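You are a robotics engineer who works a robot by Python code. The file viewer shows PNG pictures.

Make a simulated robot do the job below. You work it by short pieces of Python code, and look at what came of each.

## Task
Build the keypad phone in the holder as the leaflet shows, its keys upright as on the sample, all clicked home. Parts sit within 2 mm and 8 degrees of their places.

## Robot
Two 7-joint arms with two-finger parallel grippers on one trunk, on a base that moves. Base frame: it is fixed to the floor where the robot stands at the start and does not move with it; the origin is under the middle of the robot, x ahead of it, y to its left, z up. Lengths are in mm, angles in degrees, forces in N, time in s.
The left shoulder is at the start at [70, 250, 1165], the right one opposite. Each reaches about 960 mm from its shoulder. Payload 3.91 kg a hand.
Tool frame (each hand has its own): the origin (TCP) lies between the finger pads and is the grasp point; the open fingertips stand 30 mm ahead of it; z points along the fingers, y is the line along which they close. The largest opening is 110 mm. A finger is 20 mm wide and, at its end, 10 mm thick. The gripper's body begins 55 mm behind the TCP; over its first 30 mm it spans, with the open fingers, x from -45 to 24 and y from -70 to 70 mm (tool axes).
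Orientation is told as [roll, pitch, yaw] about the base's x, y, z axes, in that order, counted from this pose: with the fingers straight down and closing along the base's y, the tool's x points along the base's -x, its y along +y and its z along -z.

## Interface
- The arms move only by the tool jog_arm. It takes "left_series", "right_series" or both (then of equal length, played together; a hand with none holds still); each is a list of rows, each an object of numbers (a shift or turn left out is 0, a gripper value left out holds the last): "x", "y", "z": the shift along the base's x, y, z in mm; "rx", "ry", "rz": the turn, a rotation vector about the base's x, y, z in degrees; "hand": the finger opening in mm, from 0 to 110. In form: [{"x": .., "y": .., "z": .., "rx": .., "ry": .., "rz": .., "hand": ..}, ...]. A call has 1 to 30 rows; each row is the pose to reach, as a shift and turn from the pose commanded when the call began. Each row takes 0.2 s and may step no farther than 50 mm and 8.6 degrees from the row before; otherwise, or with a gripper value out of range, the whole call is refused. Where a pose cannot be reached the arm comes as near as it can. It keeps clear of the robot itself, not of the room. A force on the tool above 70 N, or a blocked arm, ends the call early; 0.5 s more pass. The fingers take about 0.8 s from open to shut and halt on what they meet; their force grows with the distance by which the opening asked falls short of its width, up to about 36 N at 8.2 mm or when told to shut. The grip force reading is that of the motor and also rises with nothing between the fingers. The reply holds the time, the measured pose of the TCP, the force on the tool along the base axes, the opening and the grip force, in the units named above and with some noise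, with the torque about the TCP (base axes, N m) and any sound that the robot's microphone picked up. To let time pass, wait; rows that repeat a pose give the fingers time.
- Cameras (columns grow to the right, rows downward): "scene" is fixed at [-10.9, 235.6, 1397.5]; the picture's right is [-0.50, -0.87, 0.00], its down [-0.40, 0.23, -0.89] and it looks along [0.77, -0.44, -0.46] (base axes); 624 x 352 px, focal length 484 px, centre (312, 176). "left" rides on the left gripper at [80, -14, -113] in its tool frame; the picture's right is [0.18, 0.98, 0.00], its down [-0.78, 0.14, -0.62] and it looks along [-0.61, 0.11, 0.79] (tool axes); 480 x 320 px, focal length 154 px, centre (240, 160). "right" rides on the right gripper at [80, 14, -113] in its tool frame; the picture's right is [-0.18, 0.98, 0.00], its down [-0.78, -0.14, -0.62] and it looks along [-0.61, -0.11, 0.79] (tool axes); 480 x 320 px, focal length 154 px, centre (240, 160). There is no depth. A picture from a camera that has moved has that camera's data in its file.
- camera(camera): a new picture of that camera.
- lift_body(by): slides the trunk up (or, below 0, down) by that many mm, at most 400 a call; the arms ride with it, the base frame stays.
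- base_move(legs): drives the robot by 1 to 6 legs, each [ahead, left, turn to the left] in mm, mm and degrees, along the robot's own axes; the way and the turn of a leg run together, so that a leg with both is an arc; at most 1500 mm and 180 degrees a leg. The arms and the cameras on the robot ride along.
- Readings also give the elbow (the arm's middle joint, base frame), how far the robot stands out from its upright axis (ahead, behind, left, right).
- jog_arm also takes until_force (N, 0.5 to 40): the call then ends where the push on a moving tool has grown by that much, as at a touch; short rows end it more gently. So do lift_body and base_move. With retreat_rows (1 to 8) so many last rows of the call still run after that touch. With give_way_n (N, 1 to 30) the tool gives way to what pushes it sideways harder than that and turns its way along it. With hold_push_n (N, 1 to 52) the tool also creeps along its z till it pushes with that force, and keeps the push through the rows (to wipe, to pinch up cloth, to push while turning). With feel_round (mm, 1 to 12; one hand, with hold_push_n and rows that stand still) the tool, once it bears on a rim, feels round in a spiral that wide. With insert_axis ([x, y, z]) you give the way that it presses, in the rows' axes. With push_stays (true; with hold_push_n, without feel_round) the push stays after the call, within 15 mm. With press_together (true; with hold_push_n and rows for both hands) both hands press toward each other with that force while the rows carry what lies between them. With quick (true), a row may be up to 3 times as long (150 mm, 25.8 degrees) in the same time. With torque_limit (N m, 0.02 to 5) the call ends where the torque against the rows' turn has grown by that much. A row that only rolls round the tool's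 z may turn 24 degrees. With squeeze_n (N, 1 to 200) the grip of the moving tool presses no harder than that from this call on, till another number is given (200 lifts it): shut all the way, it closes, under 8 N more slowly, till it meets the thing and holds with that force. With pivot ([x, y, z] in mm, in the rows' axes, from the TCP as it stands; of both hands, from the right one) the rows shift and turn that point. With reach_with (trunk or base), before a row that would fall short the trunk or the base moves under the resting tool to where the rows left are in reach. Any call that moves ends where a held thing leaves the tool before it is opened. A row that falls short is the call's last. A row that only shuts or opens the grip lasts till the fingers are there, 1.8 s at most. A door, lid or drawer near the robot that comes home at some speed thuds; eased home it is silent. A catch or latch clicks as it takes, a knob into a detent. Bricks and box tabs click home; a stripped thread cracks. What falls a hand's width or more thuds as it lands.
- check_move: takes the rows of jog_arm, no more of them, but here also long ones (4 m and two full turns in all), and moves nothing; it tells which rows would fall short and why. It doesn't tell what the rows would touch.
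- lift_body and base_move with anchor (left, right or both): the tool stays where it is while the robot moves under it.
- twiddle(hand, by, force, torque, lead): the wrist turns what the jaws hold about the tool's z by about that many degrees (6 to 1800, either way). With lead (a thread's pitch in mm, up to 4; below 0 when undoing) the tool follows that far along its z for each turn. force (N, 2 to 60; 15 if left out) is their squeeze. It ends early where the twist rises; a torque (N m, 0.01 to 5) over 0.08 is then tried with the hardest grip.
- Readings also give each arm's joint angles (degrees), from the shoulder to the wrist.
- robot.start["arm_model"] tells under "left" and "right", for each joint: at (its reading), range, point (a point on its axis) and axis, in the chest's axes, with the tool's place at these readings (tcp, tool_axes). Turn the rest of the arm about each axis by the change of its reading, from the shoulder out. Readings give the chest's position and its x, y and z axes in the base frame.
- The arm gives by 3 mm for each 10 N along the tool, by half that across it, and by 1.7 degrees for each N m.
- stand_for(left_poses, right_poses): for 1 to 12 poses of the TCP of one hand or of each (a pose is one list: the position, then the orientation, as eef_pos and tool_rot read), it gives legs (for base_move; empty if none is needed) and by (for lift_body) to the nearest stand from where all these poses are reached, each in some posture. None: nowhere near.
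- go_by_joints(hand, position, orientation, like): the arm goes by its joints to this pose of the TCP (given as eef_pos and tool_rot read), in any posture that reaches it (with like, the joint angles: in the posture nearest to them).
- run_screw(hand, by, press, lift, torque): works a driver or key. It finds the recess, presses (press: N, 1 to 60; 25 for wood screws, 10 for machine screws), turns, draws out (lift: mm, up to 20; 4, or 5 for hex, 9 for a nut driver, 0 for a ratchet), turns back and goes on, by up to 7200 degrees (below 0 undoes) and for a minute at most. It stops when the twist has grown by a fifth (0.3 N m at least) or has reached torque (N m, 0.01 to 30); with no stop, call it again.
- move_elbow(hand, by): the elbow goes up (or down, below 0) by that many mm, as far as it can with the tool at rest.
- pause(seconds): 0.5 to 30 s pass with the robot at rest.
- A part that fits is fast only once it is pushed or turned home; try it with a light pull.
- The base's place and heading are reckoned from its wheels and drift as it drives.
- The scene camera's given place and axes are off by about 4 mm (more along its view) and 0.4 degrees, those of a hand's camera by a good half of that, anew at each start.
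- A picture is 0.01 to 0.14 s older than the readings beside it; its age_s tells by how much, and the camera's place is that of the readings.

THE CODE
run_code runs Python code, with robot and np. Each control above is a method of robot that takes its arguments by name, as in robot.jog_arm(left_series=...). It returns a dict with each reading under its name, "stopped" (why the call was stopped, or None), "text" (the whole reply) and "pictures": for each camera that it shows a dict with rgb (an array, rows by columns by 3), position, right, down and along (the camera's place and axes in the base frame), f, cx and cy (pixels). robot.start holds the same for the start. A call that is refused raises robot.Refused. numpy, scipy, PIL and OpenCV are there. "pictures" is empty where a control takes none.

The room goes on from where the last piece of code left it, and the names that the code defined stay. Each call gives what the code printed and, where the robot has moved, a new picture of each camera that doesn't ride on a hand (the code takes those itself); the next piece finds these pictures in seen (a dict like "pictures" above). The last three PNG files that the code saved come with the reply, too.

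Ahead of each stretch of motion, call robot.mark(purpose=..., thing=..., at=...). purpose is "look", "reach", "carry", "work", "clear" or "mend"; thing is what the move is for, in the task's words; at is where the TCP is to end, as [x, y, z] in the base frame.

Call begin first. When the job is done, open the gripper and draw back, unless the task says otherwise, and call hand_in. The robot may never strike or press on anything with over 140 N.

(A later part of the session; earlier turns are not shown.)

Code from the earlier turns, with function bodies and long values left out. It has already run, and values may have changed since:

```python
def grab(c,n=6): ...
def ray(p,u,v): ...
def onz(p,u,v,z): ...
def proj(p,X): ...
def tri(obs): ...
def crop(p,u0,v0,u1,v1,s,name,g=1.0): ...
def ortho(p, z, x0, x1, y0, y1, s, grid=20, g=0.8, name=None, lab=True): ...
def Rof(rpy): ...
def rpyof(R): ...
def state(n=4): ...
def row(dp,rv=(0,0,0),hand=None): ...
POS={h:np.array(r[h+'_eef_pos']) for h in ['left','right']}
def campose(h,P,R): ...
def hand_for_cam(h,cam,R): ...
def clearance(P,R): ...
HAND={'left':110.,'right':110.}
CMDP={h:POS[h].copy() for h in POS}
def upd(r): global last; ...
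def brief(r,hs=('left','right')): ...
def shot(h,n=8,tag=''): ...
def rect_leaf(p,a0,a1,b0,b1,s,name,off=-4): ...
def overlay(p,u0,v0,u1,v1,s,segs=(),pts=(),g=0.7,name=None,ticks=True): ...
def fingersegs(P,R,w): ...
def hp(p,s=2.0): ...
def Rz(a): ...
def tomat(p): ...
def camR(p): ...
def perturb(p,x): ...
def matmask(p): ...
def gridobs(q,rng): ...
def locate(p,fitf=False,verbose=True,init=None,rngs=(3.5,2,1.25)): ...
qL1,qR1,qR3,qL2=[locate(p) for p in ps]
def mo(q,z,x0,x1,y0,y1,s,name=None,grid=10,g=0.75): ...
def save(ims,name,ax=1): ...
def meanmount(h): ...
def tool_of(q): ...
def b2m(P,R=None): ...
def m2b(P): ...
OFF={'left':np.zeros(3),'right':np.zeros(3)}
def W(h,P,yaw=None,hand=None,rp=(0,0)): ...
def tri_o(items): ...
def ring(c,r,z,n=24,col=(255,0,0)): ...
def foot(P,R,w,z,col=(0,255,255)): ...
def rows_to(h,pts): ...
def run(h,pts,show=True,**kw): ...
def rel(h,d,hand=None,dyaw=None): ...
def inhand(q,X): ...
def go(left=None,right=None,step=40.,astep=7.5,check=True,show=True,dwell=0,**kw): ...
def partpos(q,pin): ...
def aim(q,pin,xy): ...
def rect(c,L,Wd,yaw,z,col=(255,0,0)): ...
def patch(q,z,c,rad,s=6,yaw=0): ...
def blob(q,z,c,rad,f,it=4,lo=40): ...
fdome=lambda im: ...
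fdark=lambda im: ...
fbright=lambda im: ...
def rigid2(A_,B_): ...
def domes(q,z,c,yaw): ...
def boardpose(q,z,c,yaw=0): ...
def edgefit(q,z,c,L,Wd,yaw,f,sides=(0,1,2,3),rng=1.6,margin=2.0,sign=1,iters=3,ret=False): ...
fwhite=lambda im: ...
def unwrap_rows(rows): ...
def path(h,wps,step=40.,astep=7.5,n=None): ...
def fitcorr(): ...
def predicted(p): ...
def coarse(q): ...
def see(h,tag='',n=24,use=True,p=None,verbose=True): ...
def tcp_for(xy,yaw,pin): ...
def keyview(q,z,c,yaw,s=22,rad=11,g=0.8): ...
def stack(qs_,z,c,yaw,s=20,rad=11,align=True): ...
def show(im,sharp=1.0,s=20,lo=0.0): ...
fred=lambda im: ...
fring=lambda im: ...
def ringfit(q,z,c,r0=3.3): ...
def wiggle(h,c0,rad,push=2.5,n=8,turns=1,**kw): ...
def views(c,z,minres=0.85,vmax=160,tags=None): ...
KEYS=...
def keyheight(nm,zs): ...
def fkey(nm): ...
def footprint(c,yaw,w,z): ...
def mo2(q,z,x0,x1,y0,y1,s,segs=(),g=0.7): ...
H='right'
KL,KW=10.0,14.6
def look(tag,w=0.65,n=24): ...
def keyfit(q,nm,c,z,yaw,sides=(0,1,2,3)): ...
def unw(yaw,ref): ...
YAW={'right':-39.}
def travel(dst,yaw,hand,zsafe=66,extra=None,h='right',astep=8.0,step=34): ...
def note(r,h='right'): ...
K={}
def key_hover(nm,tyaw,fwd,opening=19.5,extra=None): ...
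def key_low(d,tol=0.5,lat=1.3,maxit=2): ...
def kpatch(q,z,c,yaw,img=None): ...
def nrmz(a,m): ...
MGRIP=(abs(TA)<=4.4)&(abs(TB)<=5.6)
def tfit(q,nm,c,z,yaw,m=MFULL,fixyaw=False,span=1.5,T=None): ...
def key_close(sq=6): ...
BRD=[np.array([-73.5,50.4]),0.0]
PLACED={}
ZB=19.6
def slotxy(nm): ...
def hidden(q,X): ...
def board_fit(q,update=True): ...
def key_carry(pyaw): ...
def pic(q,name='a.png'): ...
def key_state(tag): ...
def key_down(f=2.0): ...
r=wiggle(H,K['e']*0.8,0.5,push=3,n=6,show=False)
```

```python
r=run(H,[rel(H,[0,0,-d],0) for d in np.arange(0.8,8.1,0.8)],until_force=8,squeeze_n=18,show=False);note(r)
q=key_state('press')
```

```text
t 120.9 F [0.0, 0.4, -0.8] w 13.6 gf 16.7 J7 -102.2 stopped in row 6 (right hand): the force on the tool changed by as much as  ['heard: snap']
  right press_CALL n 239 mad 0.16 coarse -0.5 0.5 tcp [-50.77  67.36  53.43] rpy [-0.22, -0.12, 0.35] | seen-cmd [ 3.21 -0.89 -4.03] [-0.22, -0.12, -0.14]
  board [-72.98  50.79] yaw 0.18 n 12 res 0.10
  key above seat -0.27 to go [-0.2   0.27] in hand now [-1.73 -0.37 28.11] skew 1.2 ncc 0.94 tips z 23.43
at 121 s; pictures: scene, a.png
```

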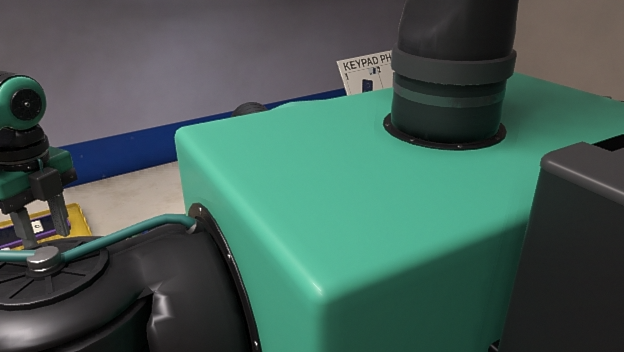

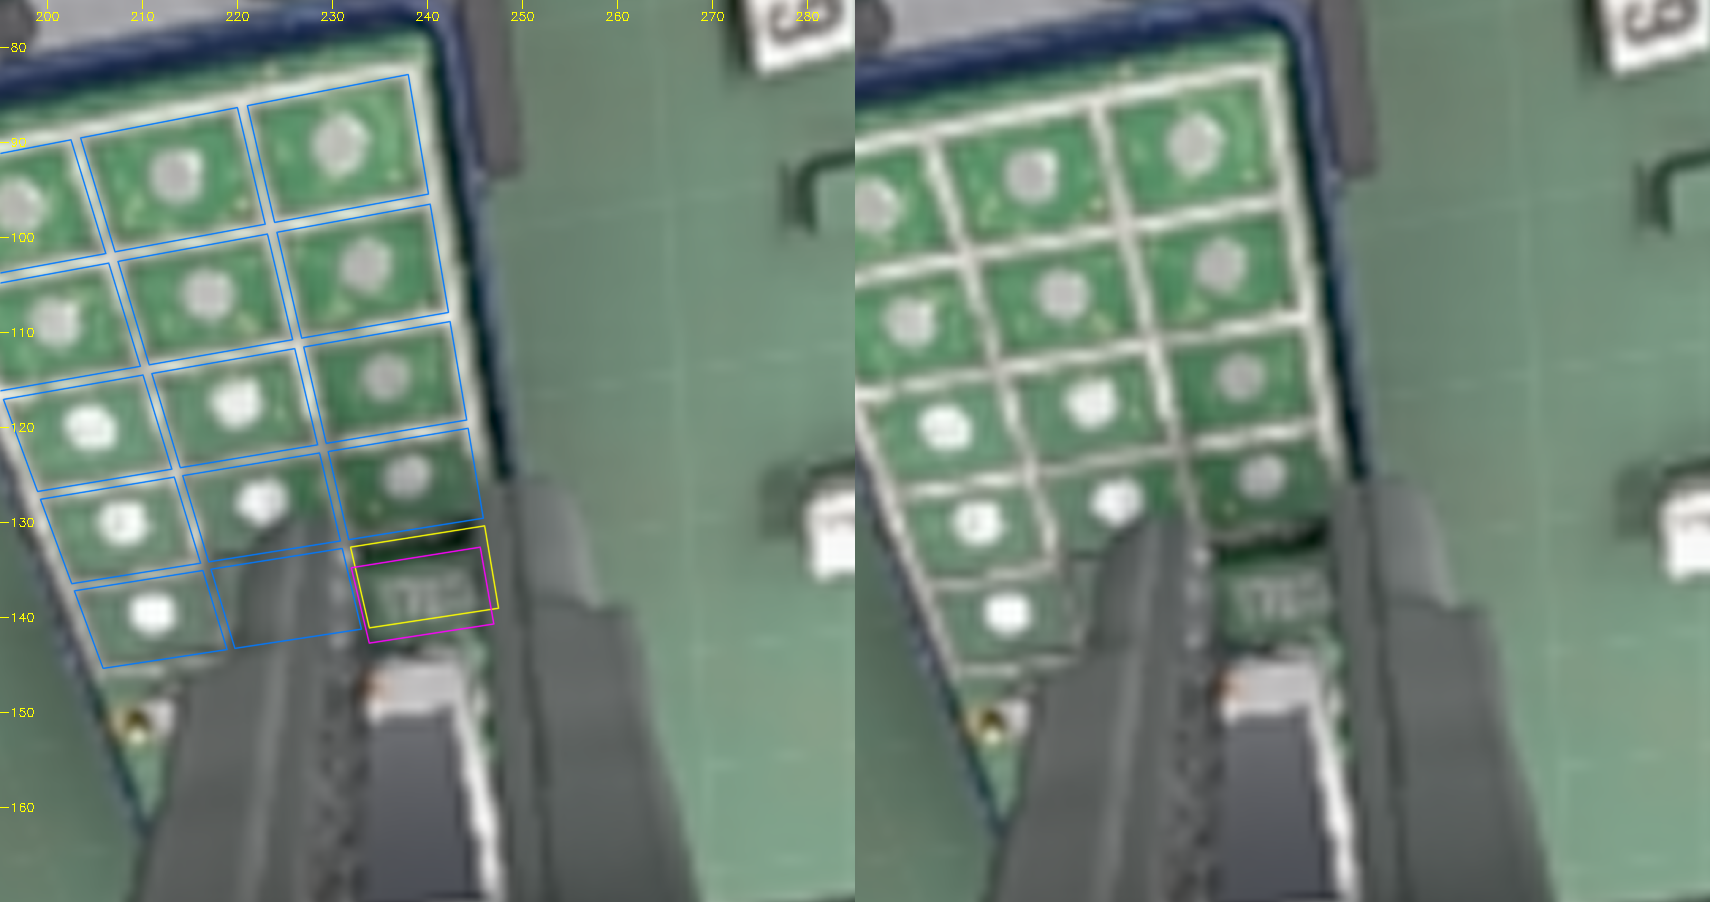

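```python
def key_release(opening=19.5):
    nm=K['nm']; robot.mark(purpose='clear',thing='key '+nm,at=(POS[H]+[0,0,15]).tolist())
    r=run(H,[rel(H,[0,0,0],opening)],show=False); note(r); K['held']=False; PLACED[nm]=True
def key_hover(nm,flip=0,fwd=4.2,opening=19.5,extra=None,tyaw=None):
    c,z,yaw=KEYS[nm]; tyaw=yaw+flip+0.2 if tyaw is None else tyaw; t=tcp_for(c,tyaw,(-fwd,-0.25))
    robot.mark(purpose='reach',thing='key '+nm,at=m2b(t+[z+27]).tolist())
    travel(t+[z+37],tyaw,opening,extra=extra)
    K.clear();K.update(nm=nm,c=np.array(c),z=z,yaw=yaw,tyaw=tyaw,fwd=fwd)
    q=look('hover_'+nm,0.8); print('  key: template',tfit(q,nm,c,z,yaw),'edges',keyfit(q,nm,c,z,yaw),'was',np.round(c,2),round(yaw,1)); K['qh']=q
    overlay(q,200,105,280,165,12,rect(c,KL,KW,yaw,z,(255,0,255))+foot(q['TP'],q['TR'],q['w'],z-3),name='b.png')
    return q
def key_low(d,tol=0.7,lat=1.0,maxit=2,fx=0.9):
    t=tcp_for(K['c'],K['tyaw'],(-K['fwd'],-0.25)); zt=K['z']-d+30
    r=run(H,[W(H,t+[z],K['tyaw']) for z in (zt+5.5,zt+1.8,zt,zt)],until_force=3,show=False); note(r); YAW[H]=K['tyaw']
    for it in range(maxit+1):
        q=look('low_'+K['nm']); e=np.array(t+[zt])-q['TP']; el=q['TR'].T@e
        print('  err',e.round(2),'tool',el.round(2))
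        ok=abs(e[2])<=tol and abs(el[1])<=lat and abs(el[0])<=fx
        if r['stopped'] or ok or it==maxit: break
        r=run(H,[rel(H,e*0.7)]*2,show=False); note(r)
    K['ql']=q; return r['stopped'] is None and ok
key_release()
q=key_hover('END')
```

```text
t 121.5 F [0.9, -0.6, 0.3] w 19.5 gf 0.0 J7 -102.0  []
  t 122.9 F [0.3, -0.7, 0.3] w 19.5 gf 0.0 J7 -91.3  []
  right hover_END n 110 mad 0.16 coarse 0.0 0.0 tcp [-83.45 159.49  50.12] rpy [-0.15, -0.08, -0.7] | seen-cmd [ 2.5   0.29 -3.84] [-0.15, -0.07, -0.09]
  key: template (array([-78.8 , 158.12]), -1.4, 0.97) edges (array([-78.93, 158.55]), np.float64(-1.93), {0: np.float64(-0.76), 1: np.float64(-0.88), 2: np.float64(0.06), 3: np.float64(0.08)}) was [-78.91 158.12] -0.8
at 123 s; pictures: scene, b.png
```

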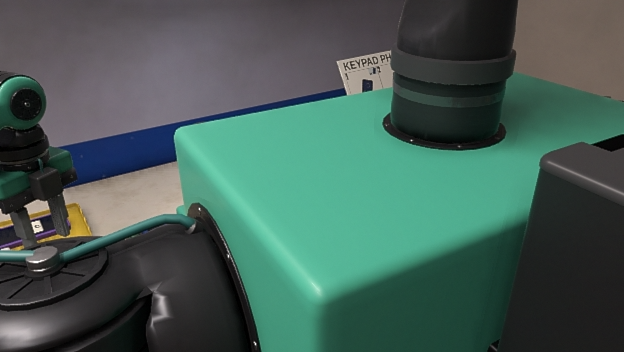

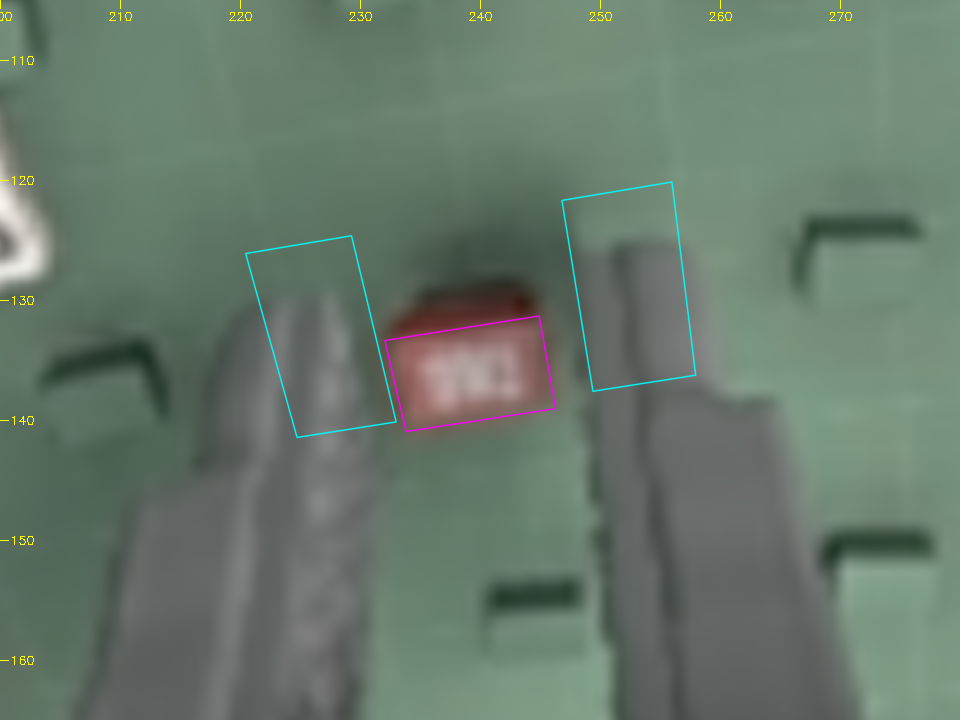

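```python
if key_low(2.6): q=key_close(6)
```

```text
t 123.9 F [-0.1, -0.4, 0.2] w 19.5 gf 0.0 J7 -91.7  []
  right low_END n 103 mad 0.12 coarse -0.5 0.75 tcp [-83.46 157.61  40.12] rpy [-0.03, -0.15, -0.64] | seen-cmd [ 2.23 -0.73 -4.15] [-0.04, -0.15, -0.02]
  err [0.34 0.8  0.28] tool [-0.34  0.81 -0.28]
  t 124.7 F [-0.2, -0.6, -0.5] w 14.3 gf 5.5 J7 -91.8  []
  right grip_END n 114 mad 0.12 coarse -0.75 -0.25 tcp [-82.52 157.51  40.28] rpy [0.26, -0.28, -0.66] | seen-cmd [ 3.17 -0.82 -3.98] [0.26, -0.28, -0.05]
  in hand: before [-3.46  0.52 27.3 ] seen [-4.27 -0.27 27.3 ] skew 0.8 ncc 0.97 grip depth 2.70
at 125 s; pictures: scene, a.png
```

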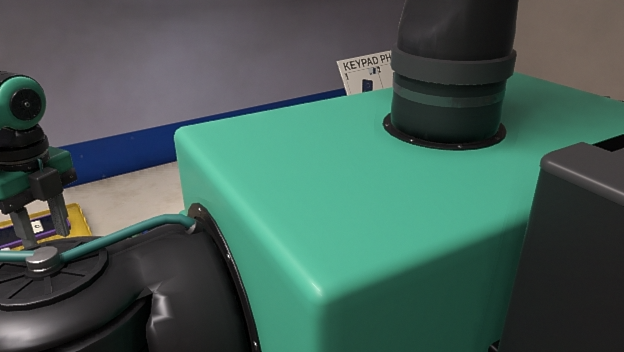

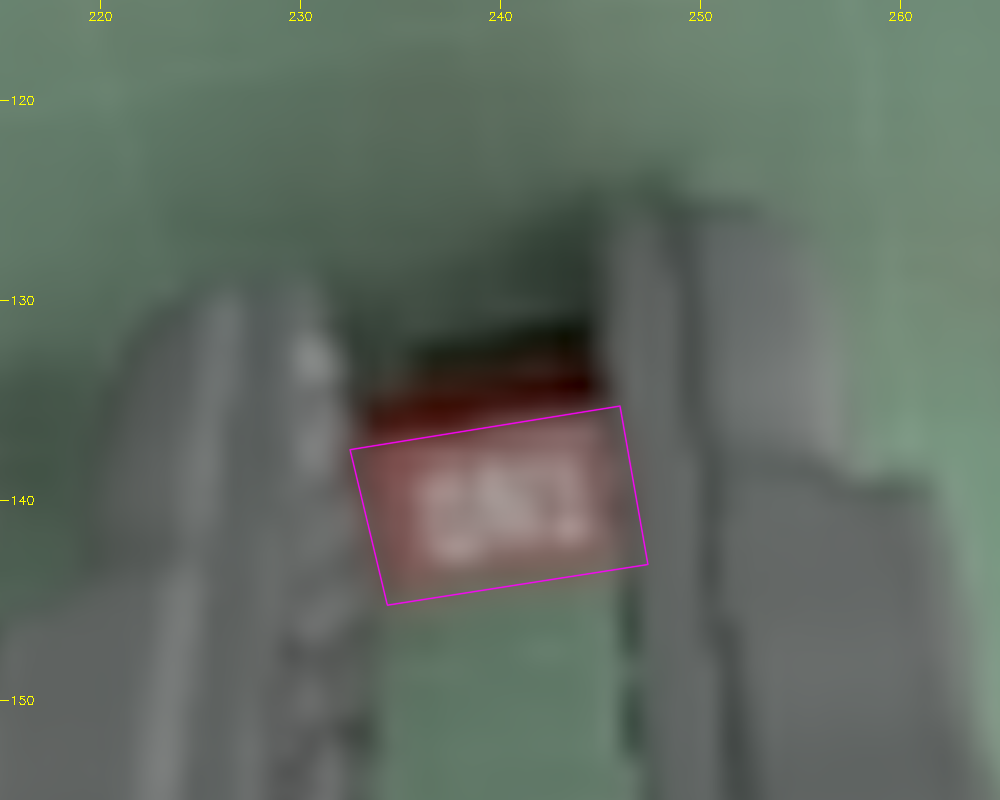

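```python
def travel(dst,yaw,hand,zsafe=66,extra=None,h='right',astep=8.0,step=32,**kws):
    P0=b2m(CMDP[h])+OFF[h]; y0=YAW[h]; dst=np.array(dst,float); d=dst[:2]-P0[:2]; L=np.linalg.norm(d); u=d/max(L,1e-6); w0=HAND[h]
    hh=lambda f:None if hand is None else w0+(hand-w0)*f
    a=min(0.2*L,18); wps=[]
    z1=max(P0[2],min(zsafe-4,P0[2]+22))
    if z1>P0[2]+1: wps.append(W(h,[*(P0[:2]+u*0.5),z1],y0,hh(0)))
    wps+=[W(h,[*(P0[:2]+u*a),zsafe],y0+(yaw-y0)*0.12,hh(.15)),W(h,[*(P0[:2]+d/2),zsafe+2],y0+(yaw-y0)*0.5,hh(.6)),W(h,[*(dst[:2]-u*a),zsafe],y0+(yaw-y0)*0.88,hh(1))]
    if dst[2]<zsafe-12: wps.append(W(h,[*(dst[:2]-u*1.0),dst[2]+10],y0+(yaw-y0)*0.99,hh(1)))
    wps.append(W(h,dst,yaw,hand))
    # rows: a first one straight up, then the path at an even pace
    kw={h:wps}
    if extra: kw.update(extra)
    r=go(**kw,step=step,astep=astep,dwell=1,show=False,**kws); YAW[h]=yaw; note(r,h); return r
def key_carry(pyaw,sq=16):
    nm=K['nm']; K['held']=True; K['pyaw']=pyaw
    t=tcp_for(slotxy(nm),pyaw,K['pin']); zt=ZB+6+K['pin'][2]
    robot.mark(purpose='carry',thing='key '+nm,at=m2b(t+[zt]).tolist())
    travel(t+[zt+10],pyaw,None,zsafe=72,squeeze_n=sq)
    q=look('over_'+nm,0.8); board_fit(q); bp=partpos(q,K['pin']); ky=rpyof(q['TR'])[2]-pyaw
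    f=tfit(q,nm,bp[:2],bp[2],ky,m=MGRIP); pin=inhand(q,[*f[0],bp[2]]); sk=(f[1]-ky+180)%360-180
    print('  key',bp.round(2),'in hand now',pin.round(2),'skew %.1f'%sk,'ncc',f[2],'pocket',slotxy(nm).round(2))
    ok=f[2]>0.8 and abs(sk)<4.5 and np.abs(pin-K['pin']).max()<0.8 and 13<q['w']<14.5
    if ok: K['pin']=np.array([(pin[0]+K['pin'][0])/2,-0.3,K['pin'][2]])
    K['qo']=q; pic(q); return ok
def key_press(f=8):
    robot.mark(purpose='work',thing='key %s: press home'%K['nm'],at=POS[H].tolist())
    e=K['e']*0.5
    r=run(H,[rel(H,[e[0],e[1],-d]) for d in np.arange(0.9,9.1,0.9)],until_force=f,show=False);note(r)
    key_state('press'); return 'snap' in r['text']
if key_carry(0): q=key_down()
```

```text
t 126.6 F [-0.4, -0.2, 0.2] w 13.9 gf 13.8 J7 -104.1  []
  right over_END n 251 mad 0.14 coarse -1.25 -0.25 tcp [-52.22  32.8   62.74] rpy [0.19, -0.23, -0.16] | seen-cmd [ 4.22 -2.6  -4.18] [0.19, -0.23, -0.16]
  board [-73.32  50.76] yaw 0.09 n 11 res 0.05
  key [-47.84  32.61  35.45] in hand now [-3.68 -0.35 27.3 ] skew 2.0 ncc 0.86 pocket [-49.77  34.44]
  t 128.2 F [1.3, -1.7, 0.2] w 13.9 gf 14.4 J7 -103.7 stopped in row 6 (right hand): the force on the tool changed by as much as  []
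  right down_END n 227 mad 0.16 coarse -0.75 0.0 tcp [-54.6   34.98  55.62] rpy [0.12, -0.21, -0.05] | seen-cmd [ 3.19 -1.89 -4.04] [0.12, -0.21, -0.31]
  board [-73.64  50.82] yaw 0.18 n 11 res 0.09
  key above seat 2.73 to go [ 0.46 -0.19] in hand now [-4.28 -0.33 27.3 ] skew 0.7 ncc 0.96 tips z 25.62
at 128 s; pictures: scene, a.png
```

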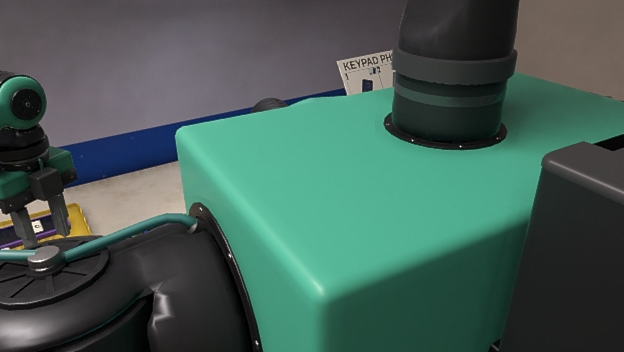

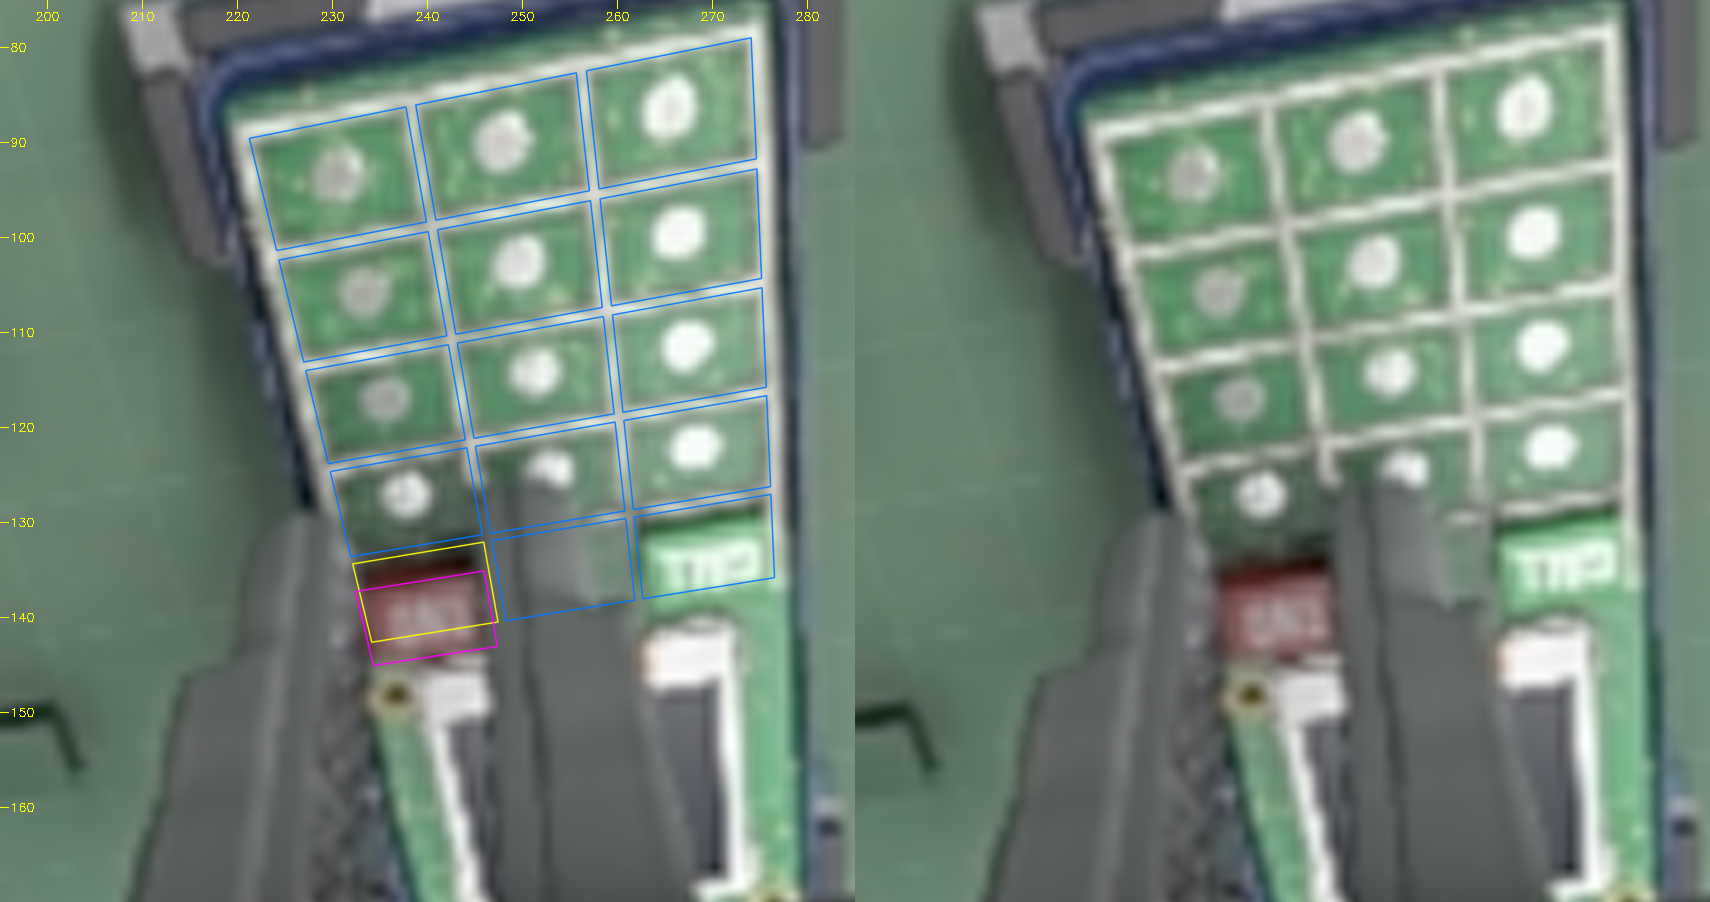

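```python
def key_wig(rad=0.5,push=3):
    robot.mark(purpose='work',thing='key %s: ease into its pocket'%K['nm'],at=POS[H].tolist())
    r=wiggle(H,K['e']*0.8,rad,push=push,n=6,show=False);note(r)
    return key_state('wig')
q=key_wig()
if K['up']<1.7: print(key_press())
```

```text
t 130.2 F [0.9, -1.2, 2.9] w 13.9 gf 13.8 J7 -103.7  []
  right wig_END n 220 mad 0.16 coarse 0.5 -1.25 tcp [-54.65  34.94  54.47] rpy [0.12, -0.3, -0.06] | seen-cmd [ 2.77 -1.77 -2.79] [0.12, -0.3, -0.32]
  board [-73.7   50.85] yaw 0.19 n 11 res 0.09
  key above seat 1.58 to go [ 0.41 -0.12] in hand now [-4.33 -0.32 27.31] skew 0.1 ncc 0.97 tips z 24.47
  t 131.9 F [1.9, -0.5, 0.3] w 13.9 gf 14.1 J7 -103.6 stopped in row 6 (right hand): the force on the tool changed by as much as  ['heard: snap']
  right press_END n 223 mad 0.16 coarse 0.25 0.25 tcp [-54.48  34.45  53.36] rpy [-0.01, -0.41, -0.1] | seen-cmd [ 2.74 -2.2  -4.1 ] [-0.01, -0.41, -0.36]
  board [-73.71  50.84] yaw 0.25 n 11 res 0.09
  key above seat 0.48 to go [0.19 0.44] in hand now [-4.34 -0.32 27.31] skew 0.5 ncc 0.96 tips z 23.36
True
at 132 s; pictures: scene, a.png
```

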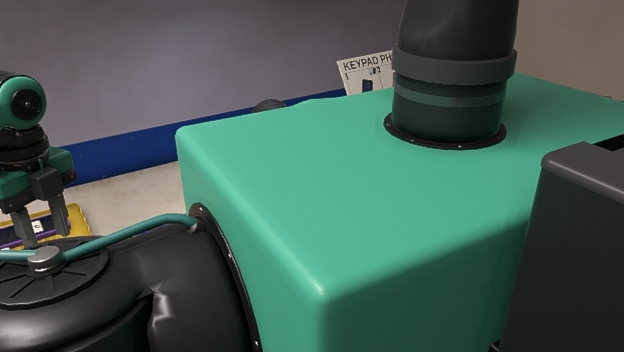

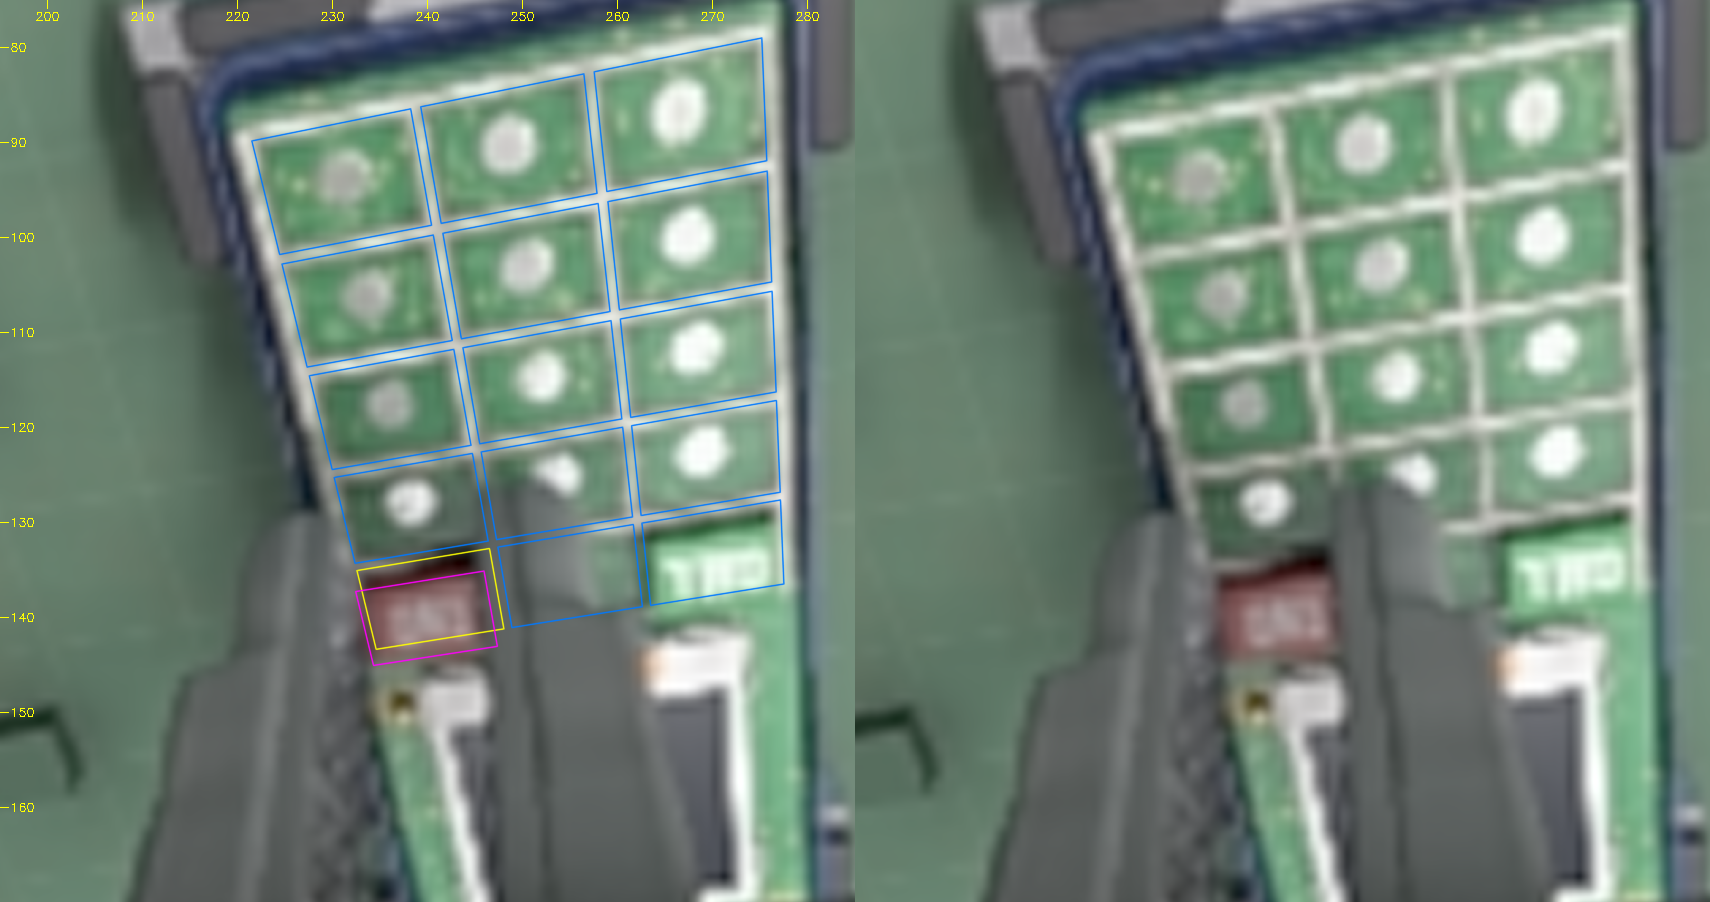

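```python
key_release()
q=key_hover('MENU',fwd=-2.5)
```

```text
t 132.4 F [0.2, -0.4, 0.4] w 19.6 gf 0.0 J7 -103.6  []
  t 136.7 F [-0.7, 0.0, -0.1] w 19.6 gf 0.0 J7 6.4  []
  right hover_MENU n 159 mad 0.15 coarse 0.0 -1.0 tcp [  38.06 -137.45   41.38] rpy [0.07, -0.55, -139.6] | seen-cmd [ 3.42 -1.19 -5.39] [-0.41, 0.37, -0.08]
  key: template (array([  39.08, -136.41]), -139.0, 0.95) edges (array([  39.46, -136.09]), np.float64(-141.71), {0: np.float64(-0.6), 1: np.float64(-0.19), 2: np.float64(0.18), 3: np.float64(0.83)}) was [  39.33 -136.51] -139.7
at 137 s; pictures: scene, b.png
```

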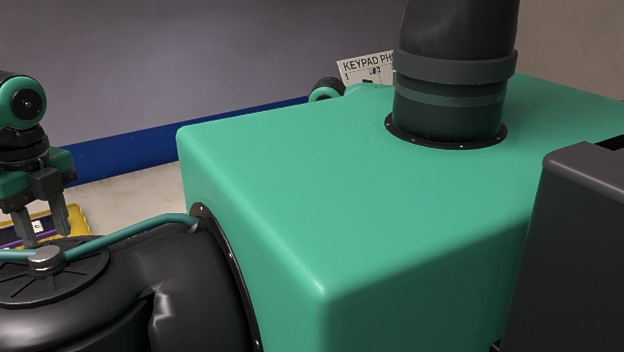

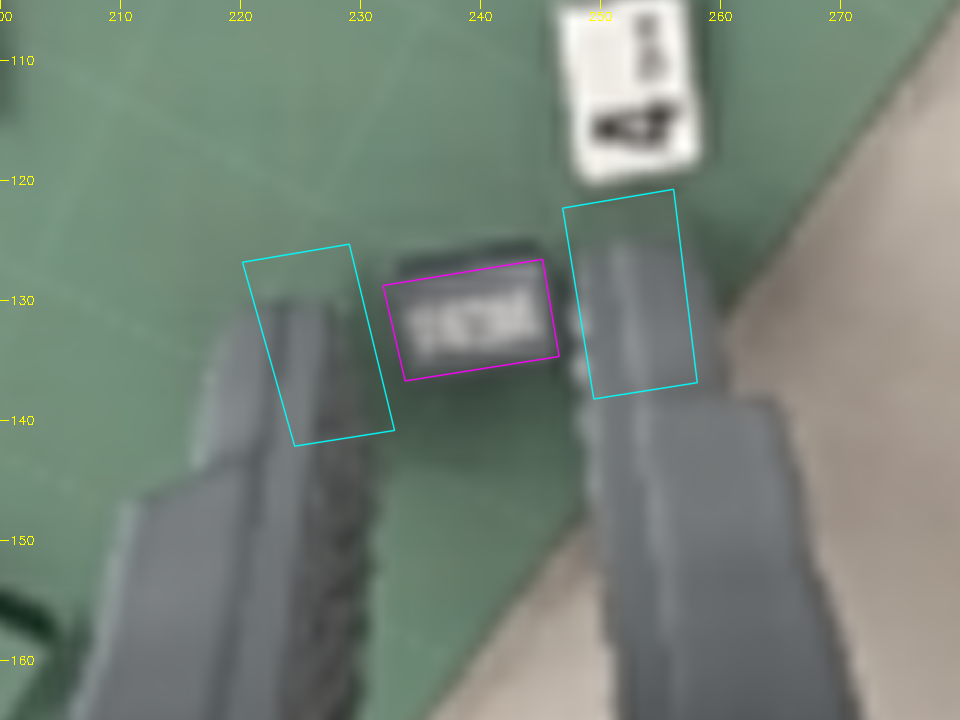

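```python
import inspect
ok=key_low(1.5,tol=0.4)
print(ok)
if ok: key_close(6)
```

```text
t 137.9 F [-0.5, -0.4, -0.2] w 19.6 gf 0.0 J7 6.1  []
  right low_MENU n 157 mad 0.14 coarse 0.5 0.25 tcp [  37.89 -138.08   35.48] rpy [0.13, -0.52, -139.49] | seen-cmd [ 3.62 -1.12 -4.09] [-0.44, 0.31, 0.03]
  err [-0.29 -0.24 -0.98] tool [-0.37 -0.01  0.98]
  t 138.6 F [-0.3, 0.2, 0.9] w 19.6 gf 0.1 J7 6.1  []
  right low_MENU n 159 mad 0.15 coarse -1.0 -0.5 tcp [  36.95 -138.62   34.18] rpy [0.11, -0.52, -139.5] | seen-cmd [ 2.89 -1.49 -4.7 ] [-0.42, 0.32, 0.02]
  err [0.64 0.3  0.32] tool [ 0.68  0.19 -0.33]
True
  t 139.3 F [0.9, 0.2, -0.2] w 13.9 gf 4.8 J7 6.2  []
  right grip_MENU n 162 mad 0.13 coarse -0.25 -1.75 tcp [  36.75 -138.16   34.46] rpy [0.07, -0.64, -139.5] | seen-cmd [ 2.69 -1.03 -4.43] [-0.47, 0.45, 0.02]
  in hand: before [ 3.36  0.39 28.42] seen [ 3.83 -0.24 28.41] skew 1.4 ncc 0.88 grip depth 1.59
at 139 s; pictures: scene, a.png
```

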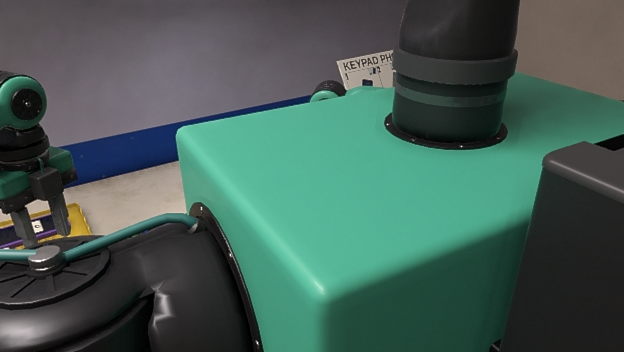

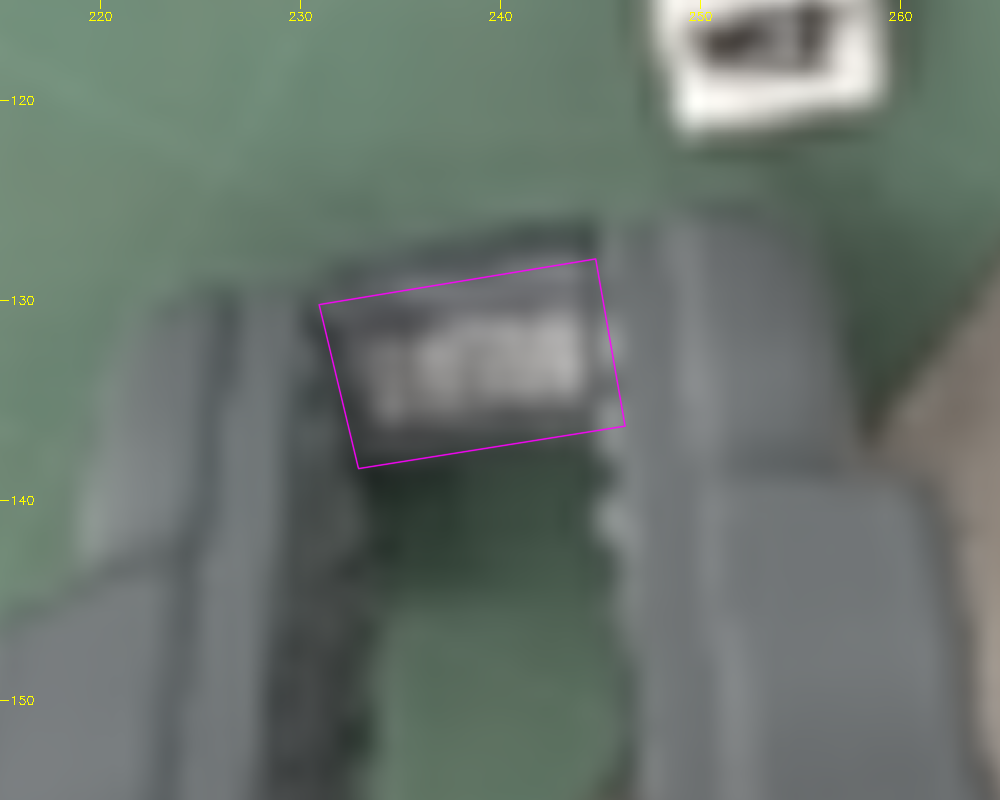

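```python
ok=key_carry(0)
print(ok)
if ok: key_down()
```

```text
t 143.7 F [-0.3, 0.3, -0.4] w 13.8 gf 14.1 J7 -103.3  []
  right over_MENU n 260 mad 0.15 coarse 0.25 -0.25 tcp [-46.7   51.14  63.56] rpy [-0.11, -0.18, -0.15] | seen-cmd [ 2.56 -1.25 -4.97] [-0.11, -0.18, -0.15]
  board [-73.64  50.8 ] yaw 0.15 n 12 res 0.08
  key [-50.44  50.85  35.14] in hand now [ 4.03 -0.47 28.41] skew 2.1 ncc 0.88 pocket [-50.12  50.86]
True
  t 145.9 F [1.2, -1.0, 0.8] w 13.8 gf 13.9 J7 -103.8 stopped in row 8 (right hand): the force on the tool changed by as much as  []
  right down_MENU n 261 mad 0.17 coarse -0.5 -0.5 tcp [-46.69  51.48  55.92] rpy [-0.2, -0.14, 0.25] | seen-cmd [ 2.21 -0.96 -4.44] [-0.19, -0.14, -0.06]
  board [-73.64  50.87] yaw 0.24 n 12 res 0.09
  key above seat 1.89 to go [ 0.43 -0.1 ] in hand now [ 3.69 -0.44 28.41] skew 0.5 ncc 0.93 tips z 25.92
at 146 s; pictures: scene, a.png
```

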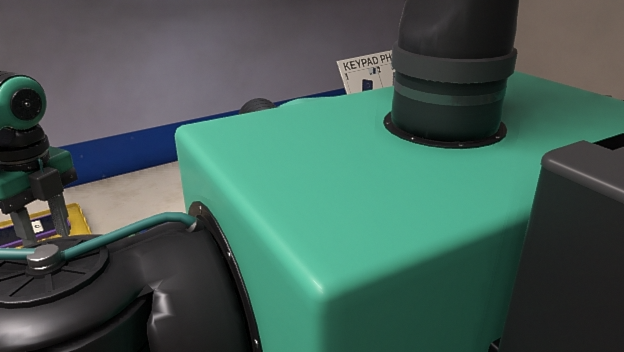

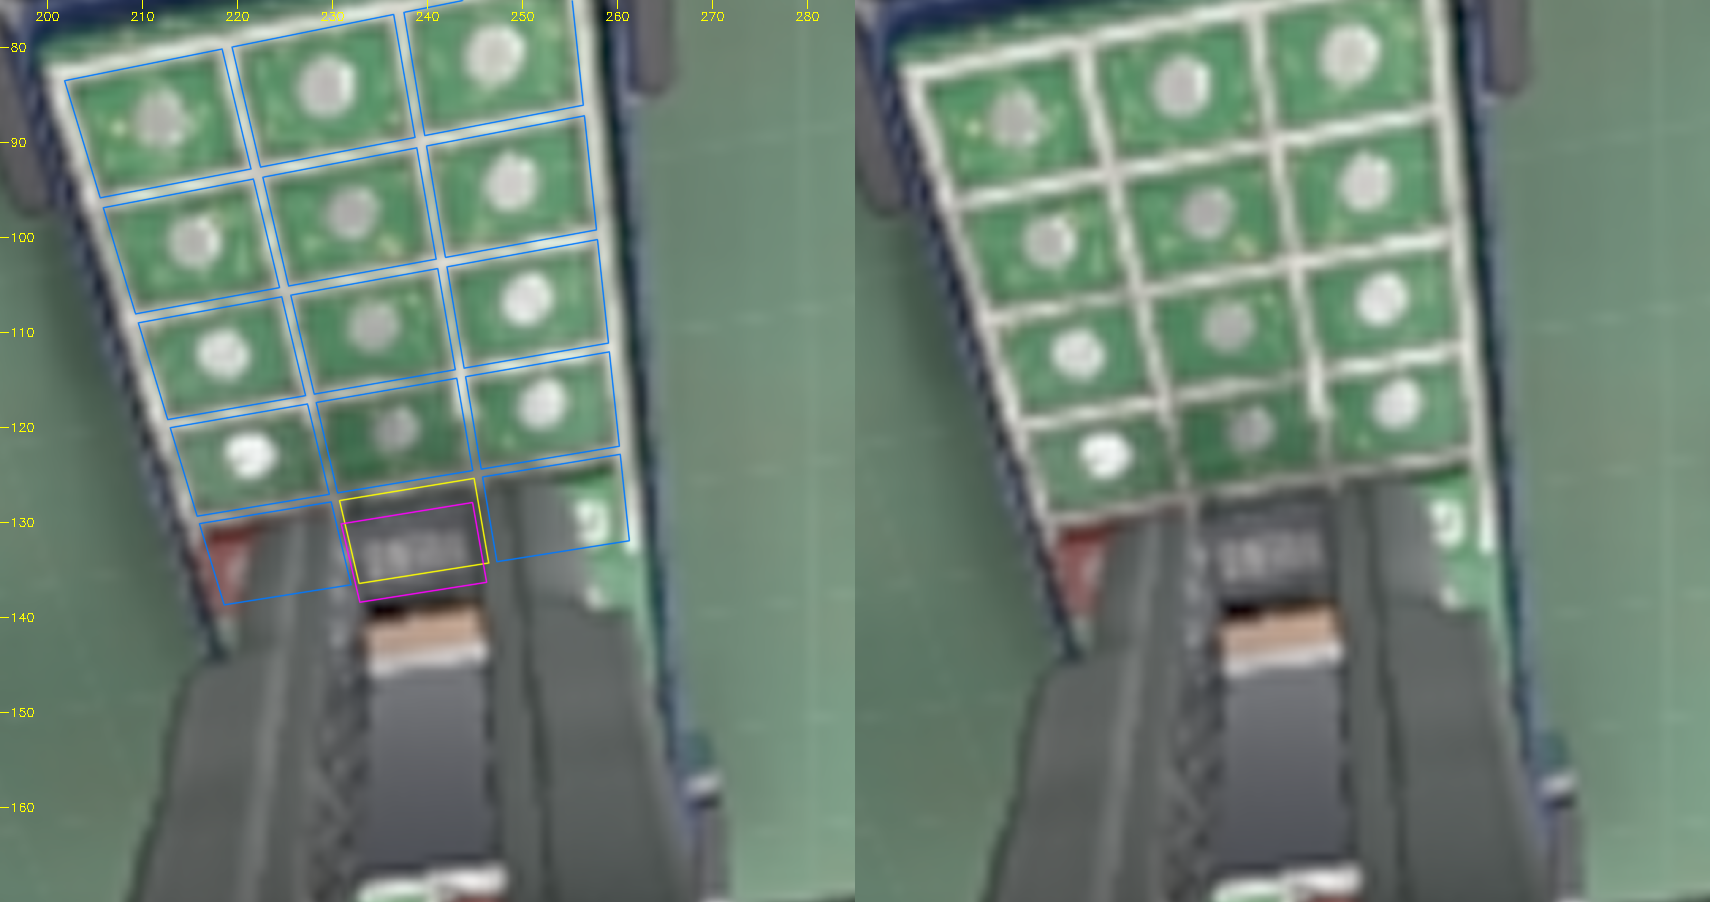

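```python
def key_tip(f=9,dx=0.0):
    nm=K['nm']; robot.mark(purpose='work',thing='key %s: press home with the fingertips'%nm,at=(POS[H]+[0,0,-1]).tolist())
    r=run(H,[rel(H,[0,0,0.3],19.5),rel(H,[dx*0.5,0,5.5],19.5),rel(H,[dx,0,5.5],19.5),rel(H,[dx,0,5.5],0)],show=False); note(r); K['held']=False
    q=look('tip0_'+nm,0.5)
    r=run(H,[rel(H,[0,0,-d]) for d in [2,3.2]+list(np.arange(4.2,12,0.9))],until_force=f,show=False); note(r)
    q2=look('tip1_'+nm,0.5); print('  tips z %.2f -> %.2f'%(q['TP'][2]-30,q2['TP'][2]-30)); pic(q2); K['qd']=q2
    if 'snap' in r['text']: PLACED[nm]=True
    return 'snap' in r['text']
print(key_tip(9,dx=-1.5))
```

```text
  t 148.0 F [0.2, 0.1, -0.5] w 0.0 gf 0.1 J7 -103.6  []
  right tip0_MENU n 268 mad 0.15 coarse -0.5 -1.0 tcp [-47.73  51.74  61.16] rpy [0.08, -0.23, 0.27] | seen-cmd [ 2.67 -0.7  -4.7 ] [0.09, -0.23, -0.04]
  t 150.5 F [0.5, -0.3, 0.1] w 0.0 gf 0.1 J7 -103.9 stopped in row 10 (right hand): the force on the tool changed by as much as ['heard: snap']
  right tip1_MENU n 263 mad 0.15 coarse -1.25 -0.25 tcp [-46.72  51.68  55.91] rpy [0.07, -0.18, 0.28] | seen-cmd [ 3.68 -0.77 -4.75] [0.07, -0.18, -0.04]
  tips z 31.16 -> 25.91
True
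at 150 s; pictures: scene, a.png
```

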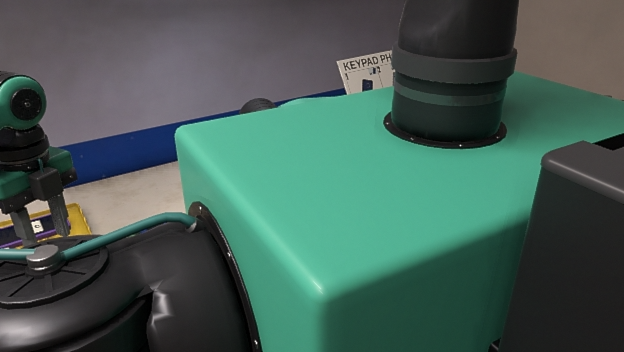

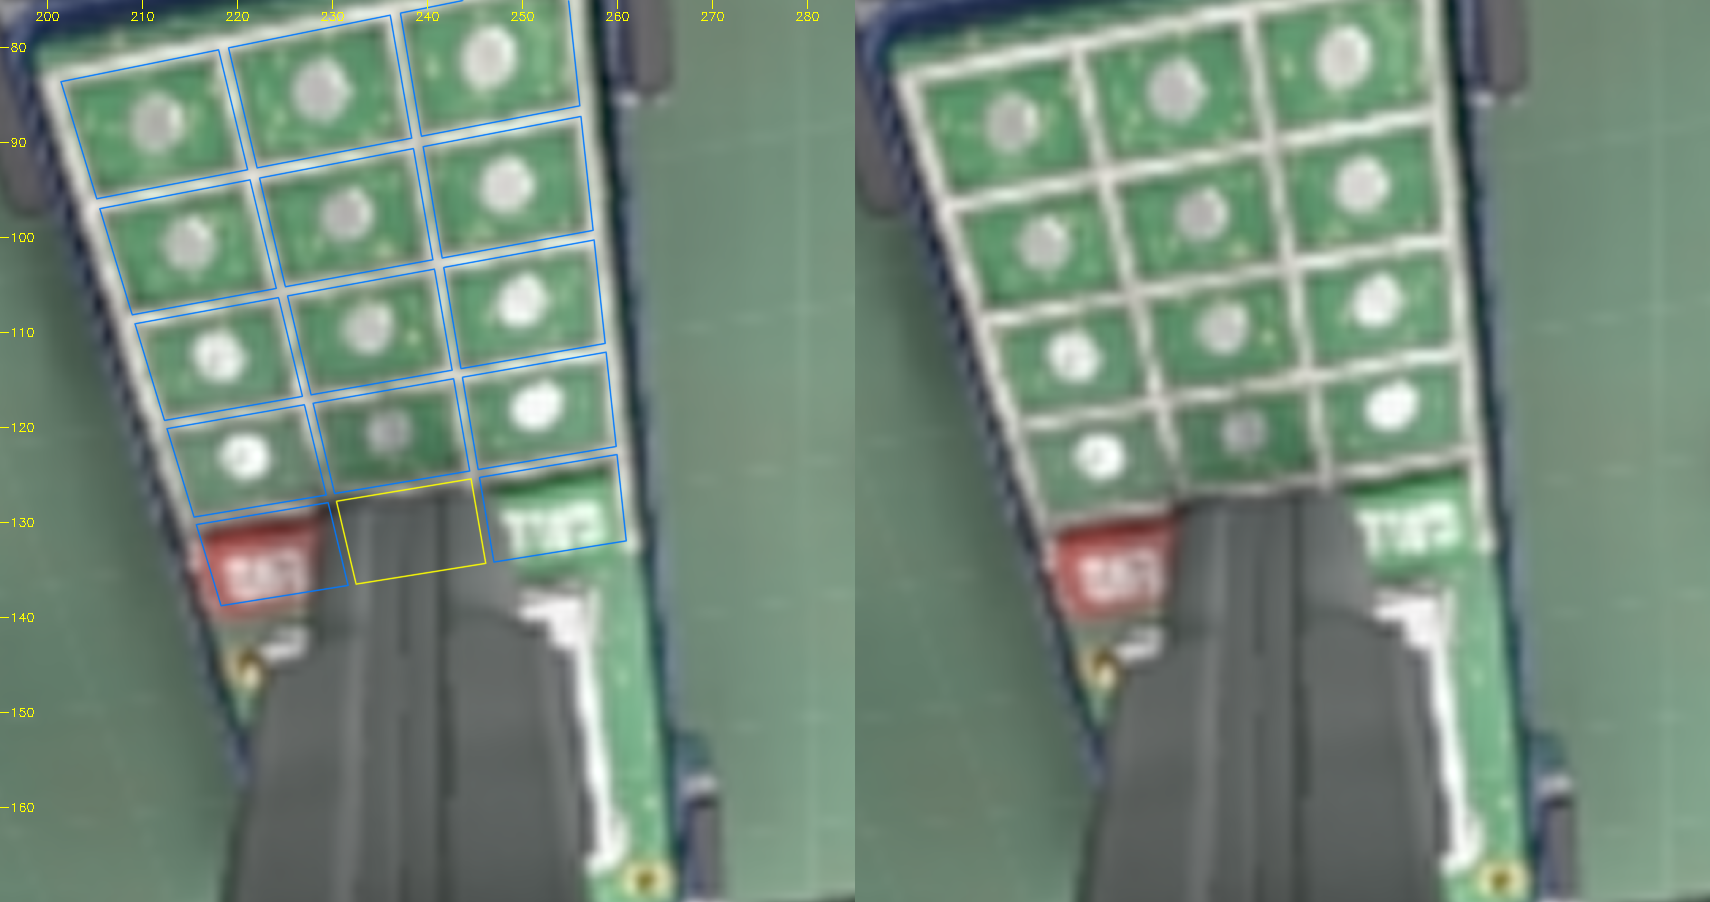

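```python
def chk(xyz,yaw,h='right'):
    p,R,_=W(h,xyz,yaw)
    from scipy.spatial.transform import Rotation as Ro
    y0=YAW[h]; rows=[]
    n=4
    for i in range(1,n+1):
        f=i/n; d=(p-CMDP[h])*f
        rows.append(dict(x=d[0],y=d[1],z=d[2],rz=(yaw-y0)*f))
    r=robot.check_move(**{h+'_series':rows}); return r['text']
print(chk([-46,234,41],0.9))
print(b2m(POS['left']),b2m(POS['right']))
```

```text
every row is in reach
[ -3.18336401 391.69334776 151.56037719] [-49.33925498  53.15736189  60.66037719]
at 150 s; pictures: scene
```

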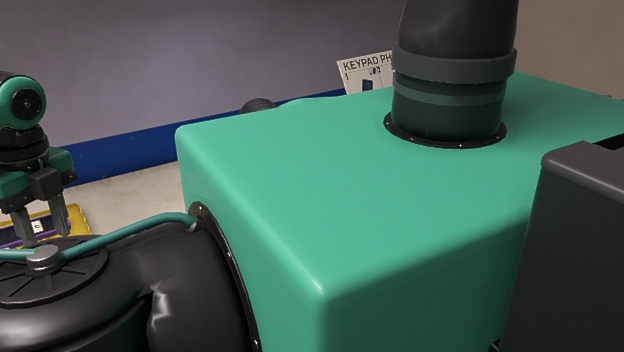

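```python
q=key_hover('1',fwd=4.2)
```

```text
t 153.0 F [0.5, 0.5, 0.4] w 24.9 gf 0.1 J7 -96.3  []
  right hover_1 n 150 mad 0.12 coarse 1.0 -0.75 tcp [-46.12 231.8   49.26] rpy [0.02, -0.55, 0.77] | seen-cmd [ 3.25 -3.18 -5.45] [0.03, -0.54, -0.14]
  key: template (array([-42.24, 233.79]), 1.4, 0.97) edges (array([-42.14, 234.06]), np.float64(1.38), {0: np.float64(0.06), 1: np.float64(0.11), 2: np.float64(-0.12), 3: np.float64(-0.08)}) was [-42.05 233.96] 0.7
at 153 s; pictures: scene, b.png
```

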